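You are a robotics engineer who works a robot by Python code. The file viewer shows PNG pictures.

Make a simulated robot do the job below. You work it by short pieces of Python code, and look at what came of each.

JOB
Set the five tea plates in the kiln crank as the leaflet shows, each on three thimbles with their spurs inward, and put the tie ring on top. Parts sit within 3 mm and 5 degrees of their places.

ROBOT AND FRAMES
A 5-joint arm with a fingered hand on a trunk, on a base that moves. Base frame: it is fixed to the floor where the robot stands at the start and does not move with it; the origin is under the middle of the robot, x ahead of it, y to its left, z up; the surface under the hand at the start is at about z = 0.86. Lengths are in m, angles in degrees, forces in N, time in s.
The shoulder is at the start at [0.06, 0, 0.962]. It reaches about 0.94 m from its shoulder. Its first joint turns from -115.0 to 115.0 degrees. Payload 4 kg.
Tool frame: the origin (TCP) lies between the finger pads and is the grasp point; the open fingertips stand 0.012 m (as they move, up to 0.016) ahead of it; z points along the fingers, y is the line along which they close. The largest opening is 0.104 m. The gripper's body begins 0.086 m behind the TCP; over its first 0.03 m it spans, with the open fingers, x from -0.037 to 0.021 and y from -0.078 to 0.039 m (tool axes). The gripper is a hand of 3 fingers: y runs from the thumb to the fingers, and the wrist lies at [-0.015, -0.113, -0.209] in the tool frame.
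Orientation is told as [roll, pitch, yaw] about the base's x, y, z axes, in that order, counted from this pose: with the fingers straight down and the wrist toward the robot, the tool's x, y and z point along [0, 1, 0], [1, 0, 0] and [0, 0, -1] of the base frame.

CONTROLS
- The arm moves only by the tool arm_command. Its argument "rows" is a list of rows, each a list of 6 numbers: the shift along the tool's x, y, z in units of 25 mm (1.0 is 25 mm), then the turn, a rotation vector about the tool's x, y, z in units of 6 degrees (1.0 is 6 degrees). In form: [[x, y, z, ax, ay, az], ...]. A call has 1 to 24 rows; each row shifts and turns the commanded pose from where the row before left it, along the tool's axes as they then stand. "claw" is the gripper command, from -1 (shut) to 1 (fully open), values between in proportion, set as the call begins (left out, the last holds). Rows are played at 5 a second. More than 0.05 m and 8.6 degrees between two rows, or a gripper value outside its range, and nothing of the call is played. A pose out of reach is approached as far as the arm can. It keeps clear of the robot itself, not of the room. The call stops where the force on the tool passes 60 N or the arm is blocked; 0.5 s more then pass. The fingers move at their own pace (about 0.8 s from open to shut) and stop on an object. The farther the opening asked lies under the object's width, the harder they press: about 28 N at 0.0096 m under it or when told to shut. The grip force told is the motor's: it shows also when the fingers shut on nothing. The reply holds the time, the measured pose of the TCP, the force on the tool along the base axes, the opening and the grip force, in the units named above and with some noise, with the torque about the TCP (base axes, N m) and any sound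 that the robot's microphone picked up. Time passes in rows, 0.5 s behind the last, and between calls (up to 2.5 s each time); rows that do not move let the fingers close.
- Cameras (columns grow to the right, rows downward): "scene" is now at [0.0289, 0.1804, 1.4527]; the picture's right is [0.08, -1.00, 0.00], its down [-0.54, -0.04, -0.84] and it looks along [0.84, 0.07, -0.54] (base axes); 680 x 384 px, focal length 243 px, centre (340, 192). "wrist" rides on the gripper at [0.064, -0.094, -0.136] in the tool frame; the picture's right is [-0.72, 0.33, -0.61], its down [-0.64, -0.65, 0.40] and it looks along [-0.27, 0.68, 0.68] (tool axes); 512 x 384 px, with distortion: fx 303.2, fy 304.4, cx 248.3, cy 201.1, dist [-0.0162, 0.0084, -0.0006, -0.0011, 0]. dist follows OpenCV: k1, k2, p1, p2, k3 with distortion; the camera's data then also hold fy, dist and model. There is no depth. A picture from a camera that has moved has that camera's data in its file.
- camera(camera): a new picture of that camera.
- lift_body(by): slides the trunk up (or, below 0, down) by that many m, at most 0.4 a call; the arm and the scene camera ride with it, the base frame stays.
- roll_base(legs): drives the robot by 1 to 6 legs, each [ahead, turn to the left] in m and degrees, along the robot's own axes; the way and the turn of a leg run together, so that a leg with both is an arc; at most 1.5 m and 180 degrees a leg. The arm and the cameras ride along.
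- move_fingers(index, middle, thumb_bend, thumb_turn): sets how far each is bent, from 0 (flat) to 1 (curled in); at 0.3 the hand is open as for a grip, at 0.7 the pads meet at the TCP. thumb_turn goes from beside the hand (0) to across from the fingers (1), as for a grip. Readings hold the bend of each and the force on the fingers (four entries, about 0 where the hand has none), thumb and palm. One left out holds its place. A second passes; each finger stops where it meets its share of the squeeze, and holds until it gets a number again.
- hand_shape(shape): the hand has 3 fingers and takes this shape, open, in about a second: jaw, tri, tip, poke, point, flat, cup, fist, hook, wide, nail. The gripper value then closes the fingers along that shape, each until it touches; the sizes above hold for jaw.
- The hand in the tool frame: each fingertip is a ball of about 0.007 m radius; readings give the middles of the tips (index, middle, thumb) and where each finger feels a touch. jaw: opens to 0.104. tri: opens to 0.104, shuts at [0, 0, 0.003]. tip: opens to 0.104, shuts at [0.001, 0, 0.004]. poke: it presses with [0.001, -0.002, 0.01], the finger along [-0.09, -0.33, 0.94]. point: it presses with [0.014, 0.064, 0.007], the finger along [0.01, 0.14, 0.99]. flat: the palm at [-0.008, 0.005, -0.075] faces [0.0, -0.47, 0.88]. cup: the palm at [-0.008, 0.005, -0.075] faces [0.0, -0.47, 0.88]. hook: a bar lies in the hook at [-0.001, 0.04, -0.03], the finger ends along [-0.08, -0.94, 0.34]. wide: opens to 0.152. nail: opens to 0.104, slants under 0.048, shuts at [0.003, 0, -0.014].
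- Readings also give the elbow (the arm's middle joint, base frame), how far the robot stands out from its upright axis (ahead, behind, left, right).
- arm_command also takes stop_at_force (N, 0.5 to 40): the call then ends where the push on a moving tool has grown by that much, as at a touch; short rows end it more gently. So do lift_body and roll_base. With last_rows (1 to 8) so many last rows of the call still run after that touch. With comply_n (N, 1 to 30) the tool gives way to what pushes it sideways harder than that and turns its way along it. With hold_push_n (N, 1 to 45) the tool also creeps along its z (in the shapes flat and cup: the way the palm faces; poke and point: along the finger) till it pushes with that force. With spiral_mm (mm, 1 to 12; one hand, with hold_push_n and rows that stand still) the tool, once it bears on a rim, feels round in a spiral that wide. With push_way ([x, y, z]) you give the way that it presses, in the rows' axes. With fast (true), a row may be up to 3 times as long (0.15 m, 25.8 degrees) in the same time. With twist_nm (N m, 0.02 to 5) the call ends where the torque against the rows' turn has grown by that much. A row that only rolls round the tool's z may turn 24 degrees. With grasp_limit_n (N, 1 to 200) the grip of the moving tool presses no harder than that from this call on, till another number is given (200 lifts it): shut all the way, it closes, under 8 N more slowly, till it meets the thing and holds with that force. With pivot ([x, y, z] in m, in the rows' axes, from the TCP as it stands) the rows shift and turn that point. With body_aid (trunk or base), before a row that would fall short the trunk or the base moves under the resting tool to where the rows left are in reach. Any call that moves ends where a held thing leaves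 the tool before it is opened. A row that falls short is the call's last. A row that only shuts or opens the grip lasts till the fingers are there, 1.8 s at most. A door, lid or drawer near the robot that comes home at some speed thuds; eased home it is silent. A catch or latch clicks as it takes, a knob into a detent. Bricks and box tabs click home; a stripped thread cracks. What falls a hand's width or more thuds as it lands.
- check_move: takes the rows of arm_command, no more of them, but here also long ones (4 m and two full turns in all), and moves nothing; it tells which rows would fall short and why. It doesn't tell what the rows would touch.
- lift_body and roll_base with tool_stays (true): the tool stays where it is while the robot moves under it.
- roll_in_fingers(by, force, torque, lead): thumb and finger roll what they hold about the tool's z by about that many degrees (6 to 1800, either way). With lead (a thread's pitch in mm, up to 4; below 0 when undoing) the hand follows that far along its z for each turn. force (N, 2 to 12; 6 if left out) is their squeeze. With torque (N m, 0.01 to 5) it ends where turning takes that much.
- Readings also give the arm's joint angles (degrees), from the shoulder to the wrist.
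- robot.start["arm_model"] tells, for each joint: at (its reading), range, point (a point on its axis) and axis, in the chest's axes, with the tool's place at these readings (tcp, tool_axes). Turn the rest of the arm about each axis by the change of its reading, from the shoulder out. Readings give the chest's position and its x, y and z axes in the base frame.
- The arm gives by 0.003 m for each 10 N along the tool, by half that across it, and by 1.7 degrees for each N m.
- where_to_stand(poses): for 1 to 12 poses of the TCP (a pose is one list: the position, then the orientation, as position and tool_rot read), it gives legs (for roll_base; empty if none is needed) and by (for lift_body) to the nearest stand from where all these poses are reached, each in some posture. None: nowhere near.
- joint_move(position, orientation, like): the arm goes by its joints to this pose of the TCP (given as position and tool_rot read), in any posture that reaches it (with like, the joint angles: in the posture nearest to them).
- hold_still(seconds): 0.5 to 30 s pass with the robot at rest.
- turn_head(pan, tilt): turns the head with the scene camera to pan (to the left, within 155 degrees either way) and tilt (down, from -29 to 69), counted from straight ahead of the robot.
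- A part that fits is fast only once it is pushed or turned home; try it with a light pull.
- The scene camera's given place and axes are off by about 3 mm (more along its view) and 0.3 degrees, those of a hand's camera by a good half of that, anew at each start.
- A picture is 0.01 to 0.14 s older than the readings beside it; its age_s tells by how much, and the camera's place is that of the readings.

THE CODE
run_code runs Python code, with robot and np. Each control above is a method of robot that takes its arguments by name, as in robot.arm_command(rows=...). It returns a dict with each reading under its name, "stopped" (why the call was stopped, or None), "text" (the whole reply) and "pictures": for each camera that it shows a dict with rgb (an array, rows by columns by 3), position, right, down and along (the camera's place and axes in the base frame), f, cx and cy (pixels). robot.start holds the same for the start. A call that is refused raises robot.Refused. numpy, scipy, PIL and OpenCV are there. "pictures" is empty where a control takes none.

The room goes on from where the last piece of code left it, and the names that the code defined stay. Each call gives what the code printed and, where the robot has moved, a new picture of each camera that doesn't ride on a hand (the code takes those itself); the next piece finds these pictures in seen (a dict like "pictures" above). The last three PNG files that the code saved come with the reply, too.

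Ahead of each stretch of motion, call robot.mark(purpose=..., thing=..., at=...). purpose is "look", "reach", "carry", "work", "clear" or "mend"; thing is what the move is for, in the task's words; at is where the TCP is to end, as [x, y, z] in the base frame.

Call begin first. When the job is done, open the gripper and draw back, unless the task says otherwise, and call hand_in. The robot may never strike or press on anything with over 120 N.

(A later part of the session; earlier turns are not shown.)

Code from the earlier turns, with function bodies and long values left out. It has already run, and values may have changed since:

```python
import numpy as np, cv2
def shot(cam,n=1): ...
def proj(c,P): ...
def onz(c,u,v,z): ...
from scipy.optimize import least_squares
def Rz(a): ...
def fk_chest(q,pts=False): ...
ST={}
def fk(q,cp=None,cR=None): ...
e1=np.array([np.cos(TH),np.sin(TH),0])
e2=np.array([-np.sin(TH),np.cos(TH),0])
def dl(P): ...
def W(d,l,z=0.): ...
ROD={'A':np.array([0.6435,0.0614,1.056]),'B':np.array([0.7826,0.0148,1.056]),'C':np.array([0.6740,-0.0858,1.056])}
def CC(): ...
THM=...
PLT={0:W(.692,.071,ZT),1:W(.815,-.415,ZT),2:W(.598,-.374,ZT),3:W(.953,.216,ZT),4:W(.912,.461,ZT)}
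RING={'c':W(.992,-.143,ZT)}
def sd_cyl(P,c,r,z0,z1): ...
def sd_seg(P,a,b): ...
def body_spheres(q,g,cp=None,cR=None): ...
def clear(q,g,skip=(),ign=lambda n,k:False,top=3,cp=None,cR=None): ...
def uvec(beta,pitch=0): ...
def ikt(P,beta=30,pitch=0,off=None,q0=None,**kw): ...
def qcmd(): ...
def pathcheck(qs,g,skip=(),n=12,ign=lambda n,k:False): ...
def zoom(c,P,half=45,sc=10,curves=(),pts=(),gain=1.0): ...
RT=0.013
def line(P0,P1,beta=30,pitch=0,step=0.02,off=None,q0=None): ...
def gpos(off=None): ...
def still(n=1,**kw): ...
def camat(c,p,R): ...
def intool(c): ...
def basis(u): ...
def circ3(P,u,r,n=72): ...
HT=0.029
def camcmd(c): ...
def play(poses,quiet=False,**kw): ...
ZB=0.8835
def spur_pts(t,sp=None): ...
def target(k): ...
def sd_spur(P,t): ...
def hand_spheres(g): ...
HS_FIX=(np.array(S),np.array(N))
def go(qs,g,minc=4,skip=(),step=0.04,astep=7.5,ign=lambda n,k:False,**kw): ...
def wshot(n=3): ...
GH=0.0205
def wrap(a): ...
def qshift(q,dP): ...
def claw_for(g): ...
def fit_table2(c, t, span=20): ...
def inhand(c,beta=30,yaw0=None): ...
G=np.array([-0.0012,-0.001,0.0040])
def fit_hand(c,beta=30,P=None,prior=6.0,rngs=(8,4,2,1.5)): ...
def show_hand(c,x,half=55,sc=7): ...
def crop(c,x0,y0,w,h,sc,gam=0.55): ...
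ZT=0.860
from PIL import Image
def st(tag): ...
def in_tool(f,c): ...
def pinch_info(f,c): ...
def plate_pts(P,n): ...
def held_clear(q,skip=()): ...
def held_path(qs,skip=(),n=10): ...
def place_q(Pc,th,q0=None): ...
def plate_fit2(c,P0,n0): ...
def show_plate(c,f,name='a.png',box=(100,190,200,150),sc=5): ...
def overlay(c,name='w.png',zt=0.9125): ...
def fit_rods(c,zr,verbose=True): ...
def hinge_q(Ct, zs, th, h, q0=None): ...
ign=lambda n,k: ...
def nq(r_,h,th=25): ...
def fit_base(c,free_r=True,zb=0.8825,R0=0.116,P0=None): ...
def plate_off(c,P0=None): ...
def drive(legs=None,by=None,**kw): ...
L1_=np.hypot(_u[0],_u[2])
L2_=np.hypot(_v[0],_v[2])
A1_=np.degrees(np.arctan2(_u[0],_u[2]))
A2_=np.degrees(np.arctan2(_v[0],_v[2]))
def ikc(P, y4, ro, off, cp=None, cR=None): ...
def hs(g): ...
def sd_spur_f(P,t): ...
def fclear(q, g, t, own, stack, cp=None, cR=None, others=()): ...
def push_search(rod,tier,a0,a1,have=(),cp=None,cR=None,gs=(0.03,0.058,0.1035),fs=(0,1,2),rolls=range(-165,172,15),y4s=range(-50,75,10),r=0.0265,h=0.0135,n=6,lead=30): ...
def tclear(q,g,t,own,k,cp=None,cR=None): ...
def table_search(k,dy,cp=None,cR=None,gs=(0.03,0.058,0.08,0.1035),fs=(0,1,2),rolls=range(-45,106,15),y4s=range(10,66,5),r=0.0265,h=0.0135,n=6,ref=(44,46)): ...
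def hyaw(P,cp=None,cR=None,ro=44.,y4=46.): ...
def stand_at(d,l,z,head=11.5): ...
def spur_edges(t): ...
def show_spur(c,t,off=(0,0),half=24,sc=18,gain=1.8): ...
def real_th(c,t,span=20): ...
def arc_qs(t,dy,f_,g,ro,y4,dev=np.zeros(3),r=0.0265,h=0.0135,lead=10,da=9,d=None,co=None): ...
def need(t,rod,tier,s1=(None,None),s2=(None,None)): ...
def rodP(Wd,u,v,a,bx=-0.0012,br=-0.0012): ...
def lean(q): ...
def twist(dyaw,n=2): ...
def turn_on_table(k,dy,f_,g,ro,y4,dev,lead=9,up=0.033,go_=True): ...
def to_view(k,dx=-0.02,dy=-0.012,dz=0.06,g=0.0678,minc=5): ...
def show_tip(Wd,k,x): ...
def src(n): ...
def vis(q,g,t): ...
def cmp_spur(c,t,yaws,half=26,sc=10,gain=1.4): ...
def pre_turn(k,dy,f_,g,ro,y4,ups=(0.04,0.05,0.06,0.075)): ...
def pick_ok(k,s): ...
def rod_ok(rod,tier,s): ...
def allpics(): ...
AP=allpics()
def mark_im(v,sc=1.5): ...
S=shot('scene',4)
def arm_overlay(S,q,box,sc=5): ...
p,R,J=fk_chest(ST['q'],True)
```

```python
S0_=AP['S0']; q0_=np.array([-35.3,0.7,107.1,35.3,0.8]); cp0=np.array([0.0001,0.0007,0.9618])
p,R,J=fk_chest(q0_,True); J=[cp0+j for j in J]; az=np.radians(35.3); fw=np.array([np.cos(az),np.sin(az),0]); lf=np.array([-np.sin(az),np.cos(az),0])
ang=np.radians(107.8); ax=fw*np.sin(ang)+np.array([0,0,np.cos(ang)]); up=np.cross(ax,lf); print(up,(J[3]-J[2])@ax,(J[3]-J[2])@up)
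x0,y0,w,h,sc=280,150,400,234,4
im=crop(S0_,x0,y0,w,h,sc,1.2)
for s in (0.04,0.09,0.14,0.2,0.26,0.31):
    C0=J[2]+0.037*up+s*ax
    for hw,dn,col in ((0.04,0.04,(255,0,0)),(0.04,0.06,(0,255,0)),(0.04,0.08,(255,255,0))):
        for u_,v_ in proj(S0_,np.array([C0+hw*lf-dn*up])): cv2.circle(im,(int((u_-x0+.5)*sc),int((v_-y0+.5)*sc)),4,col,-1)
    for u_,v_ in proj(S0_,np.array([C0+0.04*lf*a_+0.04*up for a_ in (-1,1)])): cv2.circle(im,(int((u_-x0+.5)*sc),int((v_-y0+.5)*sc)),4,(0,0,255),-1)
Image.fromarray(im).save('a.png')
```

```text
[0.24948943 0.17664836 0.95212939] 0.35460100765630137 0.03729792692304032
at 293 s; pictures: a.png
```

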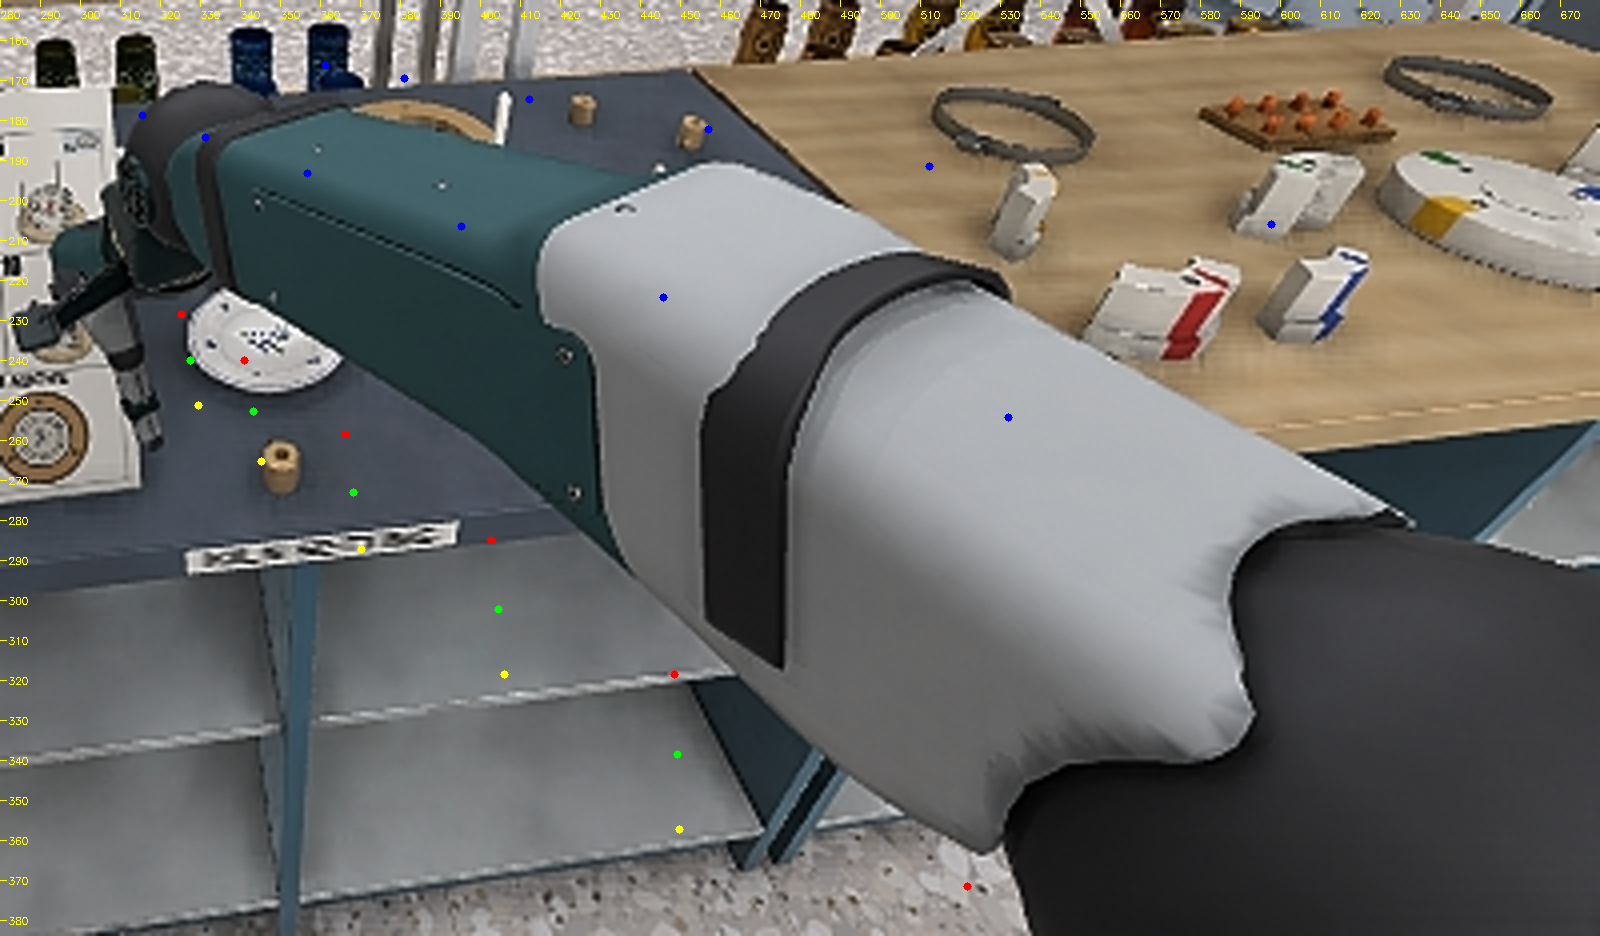

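```python
def arm_spheres(J):
    S,E,Wr=J[1],J[2],J[3]; nn=np.cross(E-S,Wr-E); nn/=np.linalg.norm(nn)+1e-12
    def off(a,b):
        v=b-a; v=v/np.linalg.norm(v); return np.cross(v,nn)
    Ef=E+0.037*off(E,Wr); Eu=E+0.037*off(S,E)
    A=[[*(Wr+(Ef-Wr)*s),0.048+0.004*s] for s in np.linspace(0.1,1,12)]+[[*E,0.055]]+[[*(Eu+(S-Eu)*s),0.062] for s in np.linspace(0.15,0.85,6)]
    return np.array(A),['fore']*12+['elbow']+['upper']*6
def body_spheres(q,g,cp=None,cR=None):
    cp=ST['cp'] if cp is None else cp; cR=ST['cR'] if cR is None else cR
    p,R,J=fk_chest(q,True); p=cp+cR@p; R=cR@R; J=[cp+cR@j for j in J]
    S,N=hand_spheres(g); S=np.c_[p+S[:,:3]@R.T,S[:,3]]; A,NA=arm_spheres(J)
    return np.r_[S,A],np.r_[N,NA]
def sd_leaf(P):
    d=P@e1; l=P@e2; Q=np.c_[d,np.zeros(len(P)),P[:,2]]
    dd=np.minimum(sd_seg(Q,np.array([0.55,0,0.86]),np.array([0.697,0,1.122])),sd_seg(Q,np.array([0.55,0,0.859]),np.array([0.75,0,0.859])))
    return np.hypot(dd,np.maximum(np.maximum(0.185-l,l-0.612),0))-0.004
def world_sd(P,skip=()):
    D={}; d=P@e1
    D['table']=np.where(d>0.5,P[:,2]-ZT,np.hypot(0.5-d,np.maximum(P[:,2]-ZT,0)))
    D['base']=sd_cyl(P,CC(),0.116,ZT,ZB)
    for k,v in ROD.items(): D['rod'+k]=sd_cyl(P,v,0.005,ZB,v[2])
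    for k,t in THM.items():
        D['th%d'%k]=sd_cyl(P,t,0.014,t[2],t[2]+HT); D['sp%d'%k]=sd_spur(P,t)
    for k,c in PLT.items(): D['pl%d'%k]=sd_cyl(P,c,0.07,c[2],c[2]+0.018)
    for k,c in RING.items(): D['ring']=sd_cyl(P,c,0.108,c[2],c[2]+0.013)
    D['leaflet']=sd_leaf(P); D['shelf']=1.155-d
    return {k:v for k,v in D.items() if k not in skip}
def tclear(q,g,t,own,k,cp=None,cR=None):
    cp=ST['cp'] if cp is None else cp; cR=ST['cR'] if cR is None else cR
    p,R,J=fk_chest(q,True); p=cp+cR@p; R=cR@R; J=[cp+cR@j for j in J]; S,fin,N=hs(g); A,NA=arm_spheres(J)
    X=np.vstack([p+S[:,:3]@R.T,A[:,:3]]); rad=np.r_[S[:,3],A[:,3]]; fin=np.r_[fin,[False]*len(A)]; N=np.r_[N,NA]
    mine=np.char.startswith(N,'imt'[own]+'0') if own is not None else np.zeros(len(N),bool)
    D={'table':X[:,2]-ZT+0.002*mine,'spur':np.where(mine,1,sd_spur_f(X,t)),'own':sd_cyl(X,t,0.013,ZT,ZT+HT)+0.001*mine,'shelf':1.155-X@e1}
    for kk,v in ROD.items(): D['rod'+kk]=sd_cyl(X,v,0.005,ZB,v[2])
    for kk,v in THM.items():
        if kk!=k and np.hypot(*(v[:2]-t[:2]))<0.25: D['th%d'%kk]=sd_cyl(X,v,0.013,v[2],v[2]+HT); D['sp%d'%kk]=sd_spur_f(X,v)
    for kk,v in PLT.items(): D['pl%d'%kk]=sd_cyl(X,v,0.07,v[2],v[2]+0.019)
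    for kk,v in RING.items(): D['ring']=sd_cyl(X,v,0.108,v[2],v[2]+0.013)
    D['leaflet']=sd_leaf(X)-0.005
    best=(1,)
    for kk,v in D.items():
        v=(v-rad)*np.where(fin,2,1); i=np.argmin(v)
        if v[i]<best[0]: best=(v[i],kk,str(N[i]))
    return best
Sp,N=body_spheres(ST['q'],0.058); print(np.round([dl(s_[:3]) for s_ in Sp[-19:]],3)[[0,11,12,13,18]])
def leaf_pick(k,s):
    t=THM[k]; out=[]
    for dz in (GH,0.07):
        q=ikc(t[:3]+[0,0,dz],46,44,G,*s)
        if q is None: return None
        Sp,N=body_spheres(q,0.06,*s); out.append((round(float((sd_leaf(Sp[:,:3])-Sp[:,3]).min()*1e3)),round(q[2])))
    return min(out)
for d_,l_ in [(0.294,0.41),(0.27,0.41),(0.294,0.47)]:
  for z_ in (1.18,1.22,1.26,1.32,1.4):
    s=stand_at(d_,l_,z_); print(d_,l_,z_,[(k,leaf_pick(k,s)) for k in (7,8,9,10,11,12,13)])
```

```text
[[ 0.889  0.019  1.152]
 [ 0.65   0.002  1.368]
 [ 0.629  0.     1.339]
 [ 0.574 -0.004  1.364]
 [ 0.34  -0.021  1.312]]
0.294 0.41 1.18 [(7, (28, 49)), (8, (39, 58)), (9, (42, 70)), (10, (37, 52)), (11, (39, 59)), (12, (26, 46)), (13, (-2, 95))]
0.294 0.41 1.22 [(7, (33, 44)), (8, (45, 55)), (9, (48, 66)), (10, (42, 48)), (11, (45, 55)), (12, (30, 41)), (13, (2, 92))]
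0.294 0.41 1.26 [(7, (31, 37)), (8, (48, 49)), (9, (52, 62)), (10, (43, 41)), (11, (48, 50)), (12, (26, 33)), (13, (6, 88))]
0.294 0.41 1.32 [(7, None), (8, (42, 36)), (9, (54, 53)), (10, (21, 21)), (11, (43, 37)), (12, None), (13, (10, 82))]
0.294 0.41 1.4 [(7, None), (8, None), (9, (37, 29)), (10, None), (11, None), (12, None), (13, (10, 69))]
0.27 0.41 1.18 [(7, (-5, 33)), (8, (18, 47)), (9, (27, 61)), (10, (7, 38)), (11, (18, 48)), (12, (-11, 29)), (13, (-8, 89))]
0.27 0.41 1.22 [(7, (-11, 23)), (8, (21, 42)), (9, (32, 57)), (10, (7, 32)), (11, (22, 43)), (12, None), (13, (-4, 86))]
0.27 0.41 1.26 [(7, None), (8, (19, 34)), (9, (35, 52)), (10, None), (11, (20, 36)), (12, None), (13, (-1, 82))]
0.27 0.41 1.32 [(7, None), (8, None), (9, (32, 41)), (10, None), (11, None), (12, None), (13, (2, 75))]
0.27 0.41 1.4 [(7, None), (8, None), (9, None), (10, None), (11, None), (12, None), (13, (2, 62))]
0.294 0.47 1.18 [(7, (16, 42)), (8, (35, 56)), (9, (40, 69)), (10, (38, 53)), (11, (42, 62)), (12, (36, 52)), (13, (-5, 98))]
0.294 0.47 1.22 [(7, (18, 36)), (8, (40, 52)), (9, (46, 66)), (10, (44, 49)), (11, (49, 59)), (12, (41, 48)), (13, (0, 95))]
0.294 0.47 1.26 [(7, (9, 26)), (8, (42, 46)), (9, (50, 61)), (10, (45, 43)), (11, (52, 54)), (12, (42, 42)), (13, (4, 92))]
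0.294 0.47 1.32 [(7, None), (8, (33, 31)), (9, (52, 52)), (10, (29, 25)), (11, (50, 43)), (12, (21, 22)), (13, (8, 85))]
0.294 0.47 1.4 [(7, None), (8, None), (9, (32, 27)), (10, None), (11, None), (12, None), (13, (9, 73))]
at 293 s; pictures: none, as the robot has not moved
```

```python
def centre_and_close(c,beta=30,up_want=None,lim=6):
    up_want=HT-GH if up_want is None else up_want
    x,n,e=fit_hand(c,beta,rngs=(8,4,2)); u=uvec(beta); a,b=basis(u); d=x[:3]-G; dx,dy_,up=d@a,d@b,-d@u
    print('before closing: x',round(dx*1e3,1),'y',round(dy_*1e3,1),'up',round(up*1e3,1),n,x[3:].round(1))
    assert abs(dx)<0.006 and abs(dy_)<0.007 and abs(up-up_want)<0.006 and n[0]>20 and n[1]>20
    R=ST['cmd'][1]; P=gpos()+R@(a*dx+b*dy_)+[0,0,0.6*(up-up_want)]
    if max(abs(dx),abs(dy_)*0.6,abs(up-up_want)*0.5)>0.0012: play(line(gpos(),P,beta),claw=claw_for(0.04),quiet=True)
    r=still(1,claw=-1,grasp_limit_n=lim)
    if r['grip_force']<lim*0.7: r=still(2)
    st('closed'); return r
def grasp(k,g=0.0678,beta=30,gh=None,lim=6,via=0.032):
    gh=GH if gh is None else gh; t=THM[k]; P=t[:3]+[0,0,gh]
    qa,_=ikt(P+[0,0,via]+(gpos()-P)*[0.2,0.2,0],beta,0,G,ST['q']); qb,_=ikt(P+[0,0,0.012],beta,0,G,ST['q']); qg,e=ikt(P,beta,0,G,ST['q']); assert e<1
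    robot.mark(purpose='reach',thing='thimble',at=list(map(float,P)))
    go(([qa] if gpos()[2]>P[2]+via else [])+[qb,qg],g,minc=1,step=0.022,quiet=True,claw=claw_for(g))
    c=wshot(); t2=fit_table2(c,t); print('at grasp',t2.round(4),c['dev'].round(1))
    r=centre_and_close(c,beta,HT-gh,lim)
    y=np.degrees(np.arctan2(ST['cmd'][1][1,1],ST['cmd'][1][0,1]))
    return wrap(t2[3]-y),c
REL,cg=grasp(3,gh=0.0215); print('rel',REL)
c=wshot(); x=inhand(c); Image.fromarray(np.hstack([show_hand(cg,x),show_hand(c,x)])).save('a.png')
```

```text
clear [(9.1, 'table', 'm0'), (11.3, 'sp3', 'i0'), (18.3, 'th3', 't0'), (53.6, 'shelf', 'i0')]
at grasp [1.0226 0.2716 0.86   9.8909] [ 3.1 -1.7 -0.5]
before closing: x -0.4 y -1.6 up 8.2 [43, 40, 40] [30.6  3.7]
t 297.6 p [1.025, 0.2697, 0.885] rot [30.2, -0.5, -18.5] F [0.1, -0.6, 0.0] gap 0.0204 grip 5.9 stop None
closed t 297.6 p [1.025, 0.2697, 0.885] F [0.1, -0.6, 0.0] Fm [-0.05, 0.03, 0.16] gap 0.0204 ff [4.0, 1.0] 5.1 tips [[5.8, 14.1, 3.6], [-10.6, 13.5, 3.9], [0.3, -20.9, 2.7]] rel [[-1.2, -5.3, -0.6], [1.7, -4.0, 0.6], [-0.7, 5.7, -0.2]] None
rel 28.28779971597089
in hand: x -0.7 y -1.7 up 8.9 [57, 40, 28] tilt [29.8  4.5]
at 298 s; pictures: scene, a.png
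```

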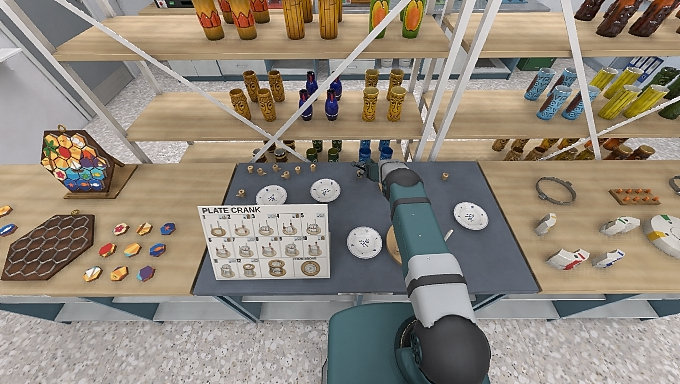

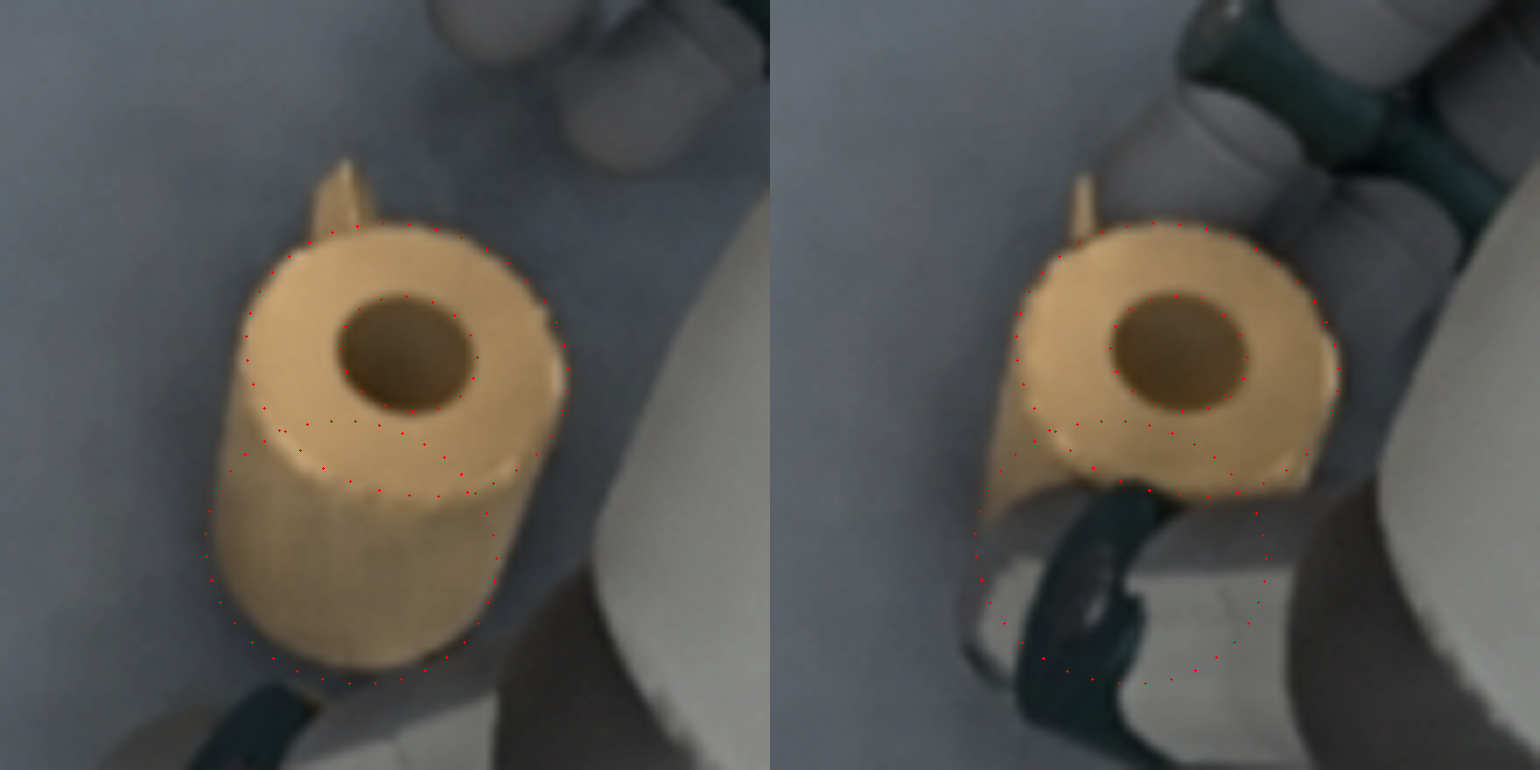

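```python
def spur_in_tool(x,rel):
    u=uvec(x[3],x[4]); a_,b_=basis(u); V=spur_pts(np.array([0,0,0,rel]))
    return x[:3]+HT*u+V[:,0:1]*b_+V[:,1:2]*a_-V[:,2:3]*u
def show_rel(c,x,rels,half=26,sc=11,gain=1.5):
    ct=intool(c); ims=[]; u=uvec(x[3],x[4])
    for r_ in rels:
        V=spur_in_tool(x,r_); ims.append(zoom(ct,spur_in_tool(x,np.mean(rels)).mean(0)[None],half,sc,curves=[np.linspace(V[i],V[i+3],10) for i in range(3)]+[circ3(x[:3],u,RT,36)],gain=gain))
    return np.hstack(ims)
xg=fit_hand(cg)[0]; xg[3:]=[30,0]; x2=x.copy(); x2[3:]=[29.5,1]
Image.fromarray(np.vstack([show_rel(cg,xg,[25,28.3,32]),show_rel(c,x2,[30,34,38])])).save('a.png')
```

```text
at 298 s; pictures: a.png
```

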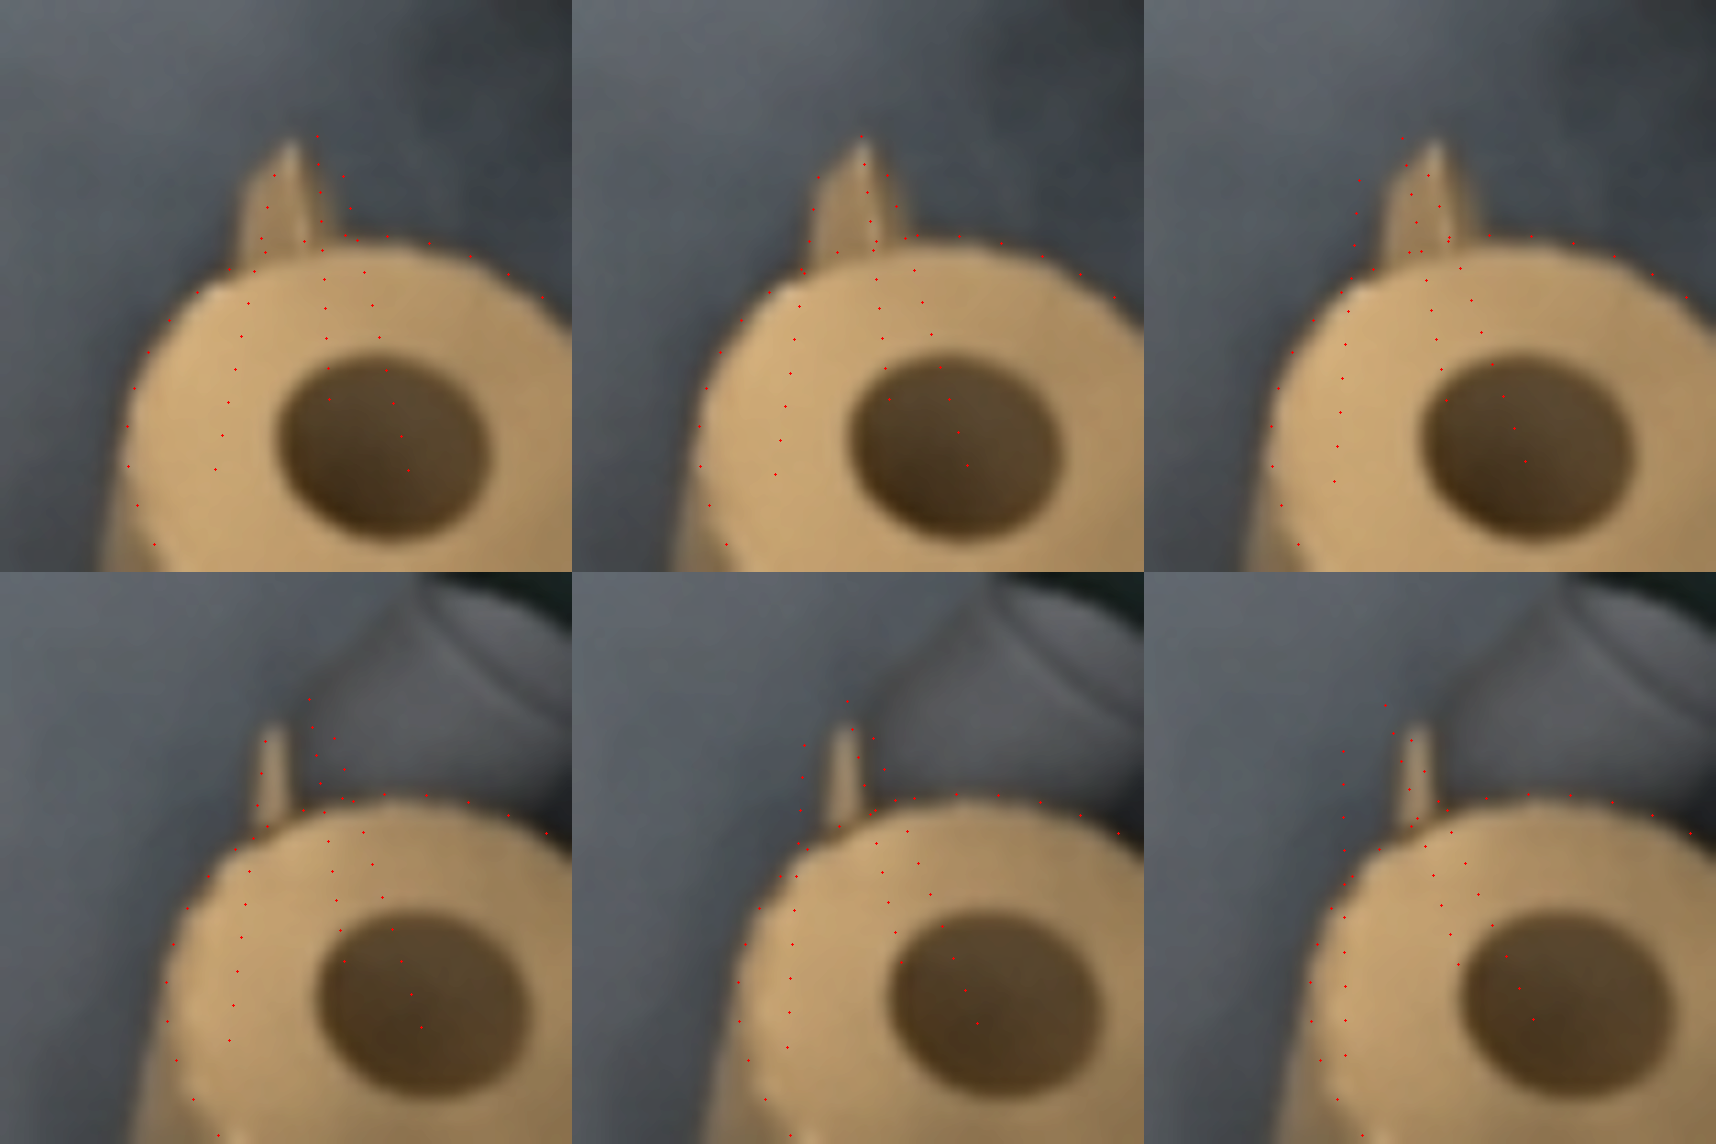

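```python
REL=31.
def footprint(S_,base,zs,box,sc=4):
    x0,y0,w,h=box; im=crop(S_,x0,y0,w,h,sc,1.1); R_=Rz(base[2])
    for z_,col in zs:
        for rr in (0.33,0.36):
            for u_,v_ in proj(S_,circ3(np.array([base[0],base[1],z_]),np.array([0,0,1.]),rr,120)):
                if abs(u_)<3000 and abs(v_)<3000: cv2.circle(im,(int((u_-x0+.5)*sc),int((v_-y0+.5)*sc)),1,col,-1)
        for u_,v_ in proj(S_,np.array([[base[0],base[1],z_]])+np.array([[0.286,y_,0] for y_ in np.linspace(-0.3,0.3,25)])@R_.T): cv2.circle(im,(int((u_-x0+.5)*sc),int((v_-y0+.5)*sc)),2,col,-1)
    return im
print(AP['S4']['position'],AP['S3']['position'])
Image.fromarray(footprint(S,(0.2296,0.0209,11.5),[(0.15,(255,0,0)),(0.3,(255,255,0))],(290,264,240,120),6)).save('a.png')
Image.fromarray(np.hstack([footprint(AP['S4'],(0,0,0),[(0.15,(255,0,0)),(0.3,(255,255,0))],(280,244,200,140),4),footprint(AP['S3'],(0,0,0),[(0.15,(255,0,0)),(0.3,(255,255,0))],(300,244,200,140),4)])).save('b.png')
```

```text
[-0.055   0.2294  1.754 ] [0.0075 0.1872 1.7652]
at 298 s; pictures: a.png, b.png
```

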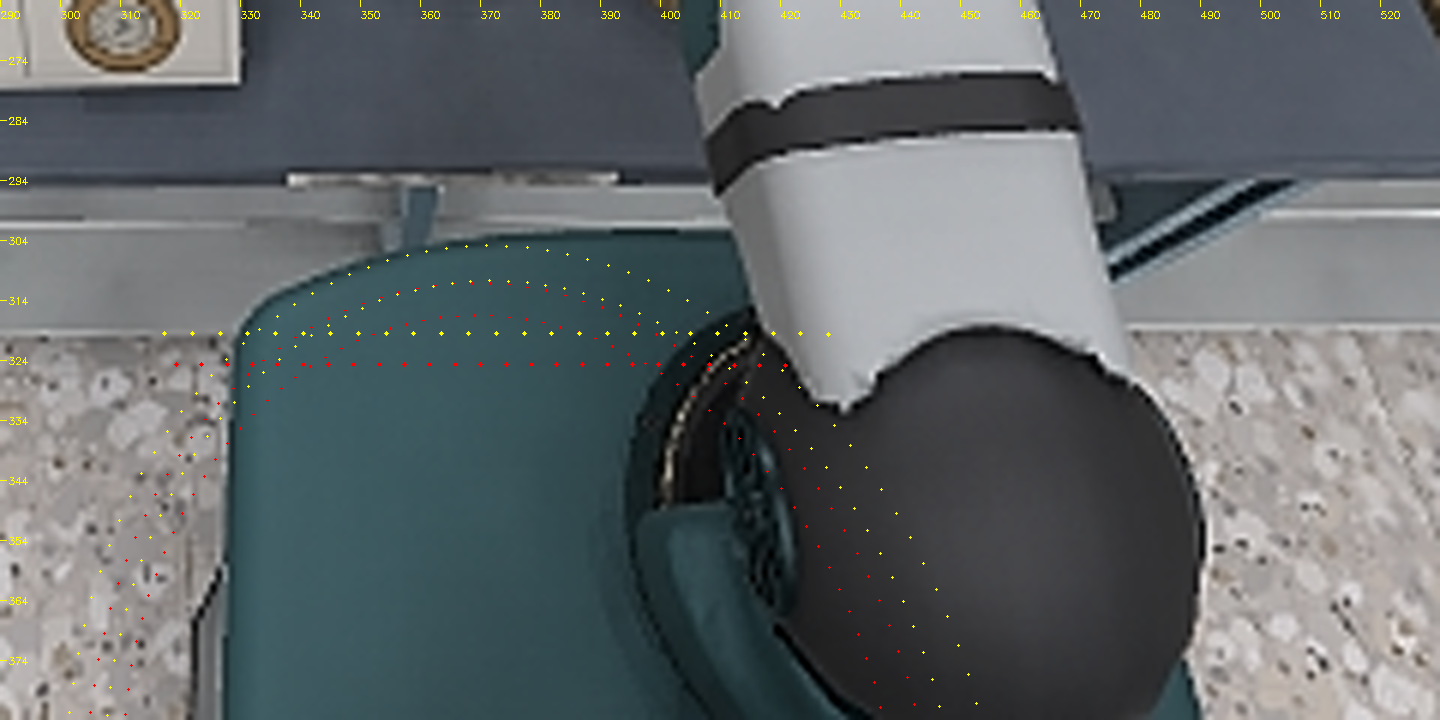

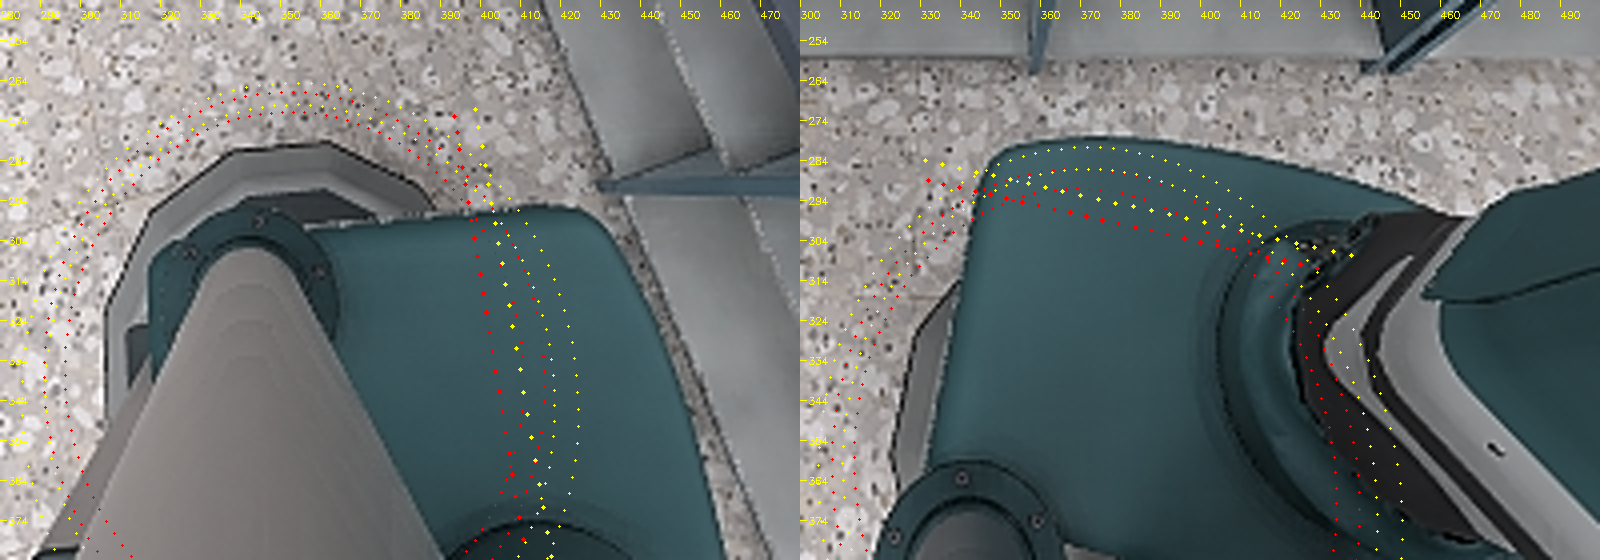

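```python
def base_dl():
    x_,y_,h_=ST['r']['robot x, y, heading']; P_=dl(np.array([x_,y_,0.])); return np.array([P_[0],P_[1],h_-11.8])
def sim_legs(b,legs,n=1):
    d_,l_,h_=b; tr=[]
    for s_,f_ in legs:
        for i in range(20):
            hm=np.radians(h_+f_/40); d_+=s_/20*np.cos(hm); l_+=s_/20*np.sin(hm); h_+=f_/20; tr.append((d_,l_,h_))
    return np.array(tr)
def base_front(tr): 
    h_=np.radians(tr[:,2]); return (tr[:,0]+np.maximum(0.297,0.326*np.abs(np.sin(h_))+0.09*np.abs(np.cos(h_)))).max()
def stand_of(b,z): return W(b[0],b[1],z),Rz(b[2]+11.8)
def drive_clear(tr,q,g,z=None):
    z=ST['cp'][2] if z is None else z
    return min(clear(q,g,cp=s[0],cR=s[1])[0] for s in [stand_of(b,z) for b in tr[::2]])
b0=base_dl(); print(b0)
goal=np.array([0.195,0.425,50])
sol=least_squares(lambda y:(sim_legs(b0,[[y[0],85],[y[1],0],[0.09,goal[2]-b0[2]-85]])[-1]-goal)[:2],[-0.15,0.45]).x
legs=[[sol[0],85],[sol[1],0],[0.09,goal[2]-b0[2]-85]]; tr=sim_legs(b0,legs); print(np.round(legs,3),tr[-1],base_front(tr))
sL=stand_of(goal,1.301); print('spur error at A',hyaw(np.r_[ROD['A'][:2],0.934],*sL)+REL-target('A'),ikc(np.r_[ROD['A'][:2],0.934],46,44,G,*sL),ikc(np.r_[ROD['A'][:2],1.10],46,44,G,*sL))
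t3=THM.pop(3)
sh=ST['cp']+0.06*ST['cR'][:,0]; az=np.radians(11.5-25); Pc_=np.r_[sh[:2]+0.56*np.array([np.cos(az),np.sin(az)]),1.21]; qcar=ikc(Pc_,46,44,G); print(qcar,drive_clear(tr,qcar,0.02))
v1=qshift(qcmd(),np.array([0,0,0.035])-0.012*e1); v2=ikc(W(0.95,0.0,1.07),46,44,G); print(pathcheck([qcmd(),v1,v2,qcar],0.02))
```

```text
[ 0.229 -0.026 -0.3  ]
[[ -0.166  85.   ]
 [  0.473   0.   ]
 [  0.09  -34.7  ]] [ 0.195  0.425 50.   ] 0.5177221700517002
spur error at A 1.3381299600299386 [106.0469508   64.79280849  88.34171576 -19.12652425  44.        ] [106.0469508   42.88684612  96.73438123  -5.61322734  44.        ]
[ 28.79523585  15.58719965 120.46998111  -2.04918076  44.        ] (74.9, 'leaflet', 'm0')
[(9.4, 'table', 'm0'), (64.6, 'shelf', 'i2'), (68.1, 'ring', 'm2'), (97.4, 'pl3', 't1')]
at 298 s; pictures: none, as the robot has not moved
```

```python
goal=np.array([0.205,0.43,42])
sol=least_squares(lambda y:(sim_legs(b0,[[y[0],84],[y[1],0],[0.09,goal[2]-b0[2]-84]])[-1]-goal)[:2],[-0.15,0.45]).x
legs=[[float(sol[0]),84.],[float(sol[1]),0.],[0.09,float(goal[2]-b0[2]-84)]]; tr=sim_legs(b0,legs); print(np.round(legs,3),base_front(tr),drive_clear(tr,qcar,0.02))
robot.mark(purpose='carry',thing='thimble',at=[float(ROD['A'][0]),float(ROD['A'][1]),0.934])
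go([v1,v2,qcar],0.02,minc=8); st('up'); assert ST['r']['finger_gap']>0.015
r=drive(legs); print(base_dl()); st('driven'); print(r['text'][:300])
```

```text
[[ -0.172  84.   ]
 [  0.485   0.   ]
 [  0.09  -41.7  ]] 0.5173922869189075 (75.0, 'leaflet', 'm0')
clear [(9.4, 'table', 'm0'), (64.6, 'shelf', 'i2'), (68.1, 'ring', 'm2'), (97.4, 'pl3', 't1')]
t 301.2 p [0.8362, -0.0956, 1.2138] rot [30.1, 0.1, -50.9] F [0.9, 1.3, 0.1] gap 0.0186 grip 6.3 stop None
up t 301.2 p [0.8362, -0.0956, 1.2138] F [0.9, 1.3, 0.1] Fm None gap 0.0186 ff [3.8, 1.4] 5.0 tips [[7.1, 13.6, 3.4], [-10.6, 13.5, 3.9], [0.3, -20.9, 2.7]] rel [[-2.7, -4.3, -0.6], [1.9, -4.6, 1.0], [-0.1, 6.0, 1.2]] None
base [0.1094, 0.4686, 53.3] shoulder [0.25  0.475 1.299] dev [0.9 1.4 1.4] None
[ 0.203  0.436 41.5  ]
driven t 309.9 p [0.6412, 0.7838, 1.2137] F [0.3, 0.3, 0.0] Fm None gap 0.0203 ff [4.0, 1.3] 5.1 tips [[5.7, 13.7, 4.3], [-10.6, 13.5, 3.9], [1.3, -20.9, 1.7]] rel [[-0.7, -3.4, -1.3], [1.8, -4.9, 0.9], [-0.9, 6.2, -0.3]] None
t: 309.9
position: [0.6412, 0.7838, 1.2137]
tool_rot: [30.1, 0.1, -8.8]
wrist_force: [0.3, 0.3, 0.0]
ft_torque: [0.02, -0.03, 0.0]
finger_gap: 0.0203
grip_force: 5.8
shape: jaw
bend: [0.65, 0.65, 0.59, 1.0]
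finger forces: [4.0, 1.3, 0.1, 0.0, 5.1, 0.0]
fingertips: [[0.0057, 0.0137, 0.0043], [-0.0106
at 310 s; pictures: scene
```

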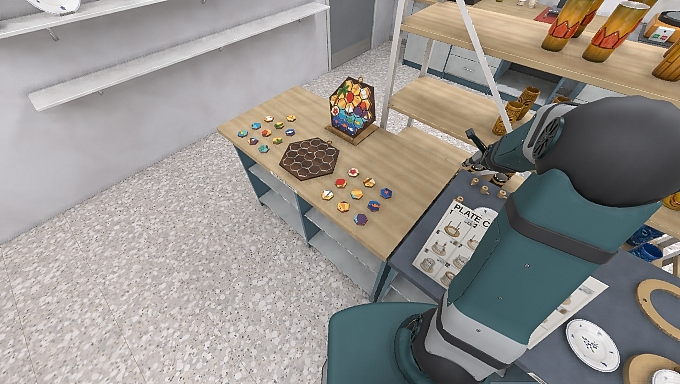

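```python
cL0=wshot(5); print(cL0['dev'],dl(cL0['position']))
def ov_all(c,sc=3,real=True):
    cc=dict(c); cc.update(camcmd(c)); 
    if real: cc['position']=c['rep']
    im=cv2.resize(c['rgb'],None,fx=sc,fy=sc,interpolation=cv2.INTER_CUBIC)
    def dot(P_,col,r_=1):
        dep=(P_-cc['position'])@np.array(cc['along'])
        for (u_,v_),d_ in zip(proj(cc,P_),dep):
            if d_>0.05 and abs(u_)<900 and abs(v_)<900: cv2.circle(im,(int((u_+.5)*sc),int((v_+.5)*sc)),r_,col,-1)
    for k,t in THM.items(): dot(circ3(t[:3]+[0,0,HT],np.array([0,0,1.]),0.013,20),(255,0,0)); dot(np.vstack(spur_edges(t))[::2],(0,255,255))
    for k,t in PLT.items(): dot(circ3(t[:3]+[0,0,0.018],np.array([0,0,1.]),0.07,60),(255,0,0))
    dot(np.array([W(0.697,l_,1.122) for l_ in np.linspace(0.185,0.612,40)]),(0,255,0),2)
    return im
Image.fromarray(ov_all(cL0)).save('a.png')
```

```text
[0.48533564 1.02755626 0.7034302 ] [0.695 0.657 1.362]
at 310 s; pictures: a.png
```

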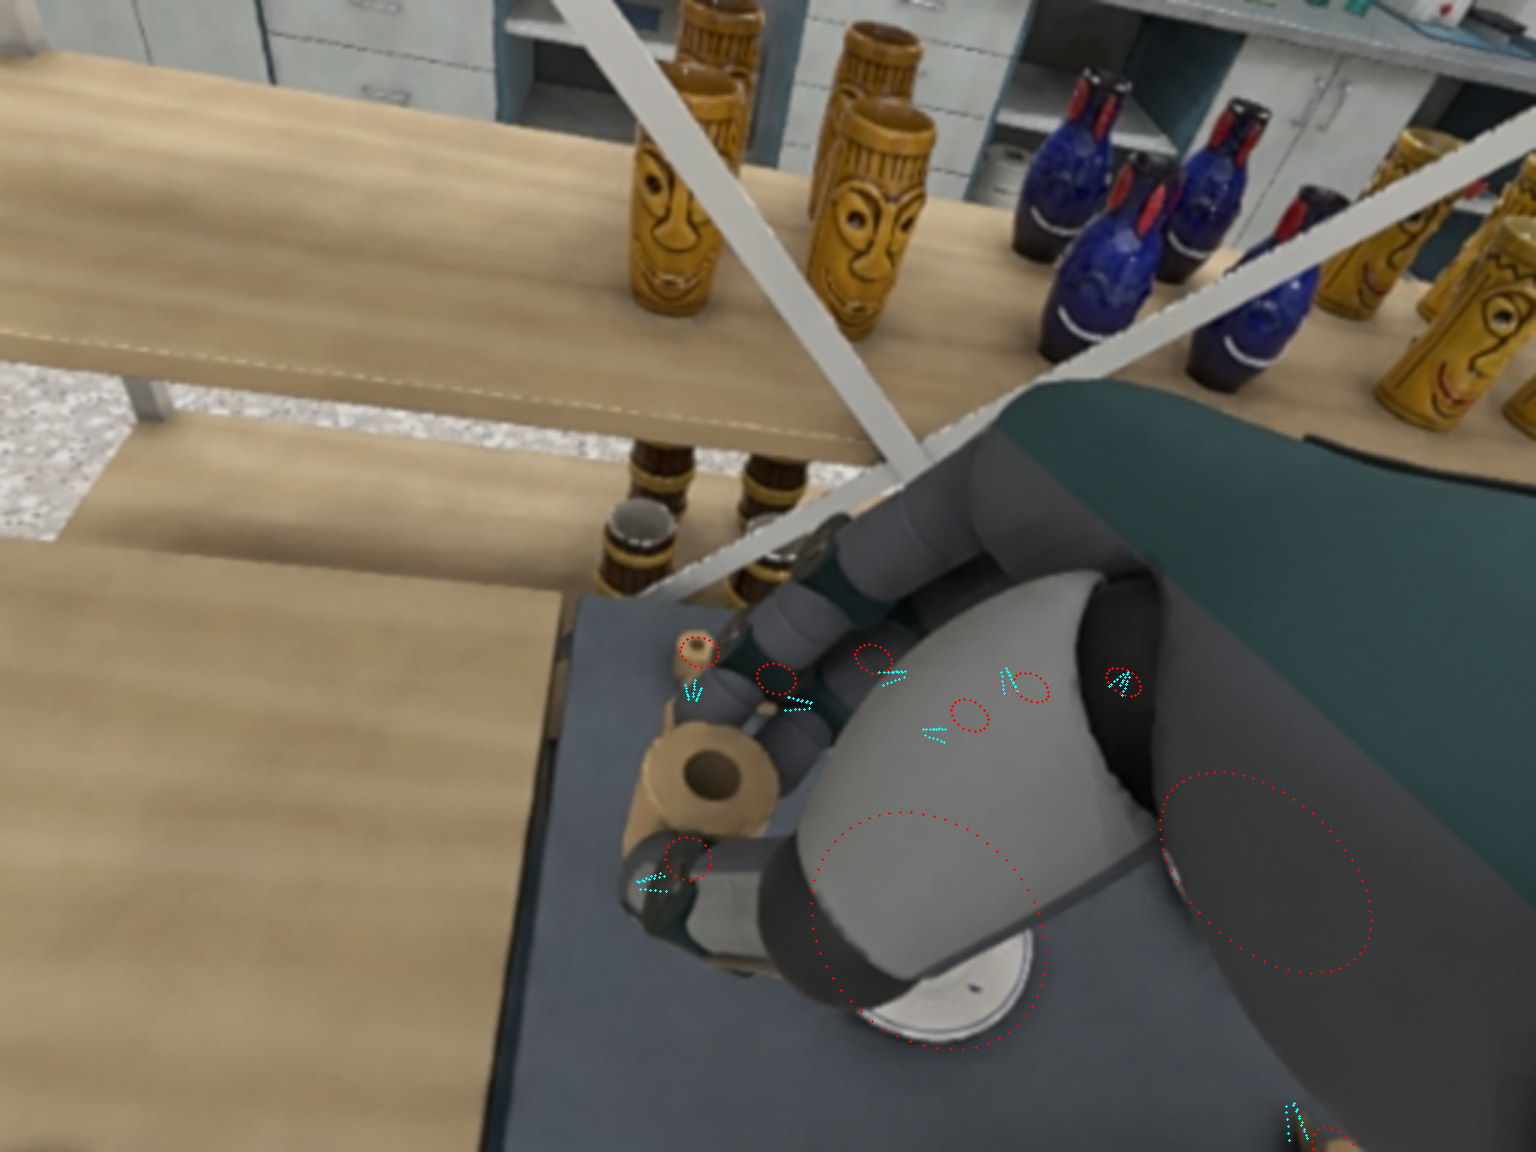

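```python
qc=qcmd()
for j in (45,55,60,65,70):
    q=qc.copy(); q[0]=j; p,R=fk(q); cc=camat(cL0,p,R)
    print(j,[proj(cc,THM[k][:3])[0].round().tolist() for k in (7,8,10,12,13,14)])
q=qc.copy(); q[0]=60
go([q],0.02,minc=30); cL1=wshot(5); Image.fromarray(ov_all(cL1)).save('a.png')
```

```text
45 [[263.0, 218.0], [231.0, 227.0], [174.0, 230.0], [107.0, 243.0], [105.0, 324.0], [336.0, 361.0]]
55 [[193.0, 220.0], [158.0, 235.0], [93.0, 248.0], [12.0, 274.0], [11.0, 369.0], [275.0, 360.0]]
60 [[155.0, 225.0], [118.0, 244.0], [46.0, 262.0], [-46.0, 299.0], [-47.0, 403.0], [243.0, 364.0]]
65 [[114.0, 233.0], [74.0, 256.0], [-6.0, 282.0], [-116.0, 332.0], [-118.0, 451.0], [210.0, 371.0]]
70 [[70.0, 245.0], [25.0, 273.0], [-68.0, 309.0], [-206.0, 379.0], [-215.0, 521.0], [175.0, 382.0]]
clear [(107.1, 'leaflet', 't0'), (309.3, 'th14', 'm0'), (310.0, 'sp14', 'm0'), (312.5, 'shelf', 'i2')]
t 312.1 p [0.7072, 0.4923, 1.2128] rot [30.4, 0.1, -40.0] F [0.1, -0.4, -0.1] gap 0.0203 grip 5.5 stop None
at 312 s; pictures: scene, a.png
```

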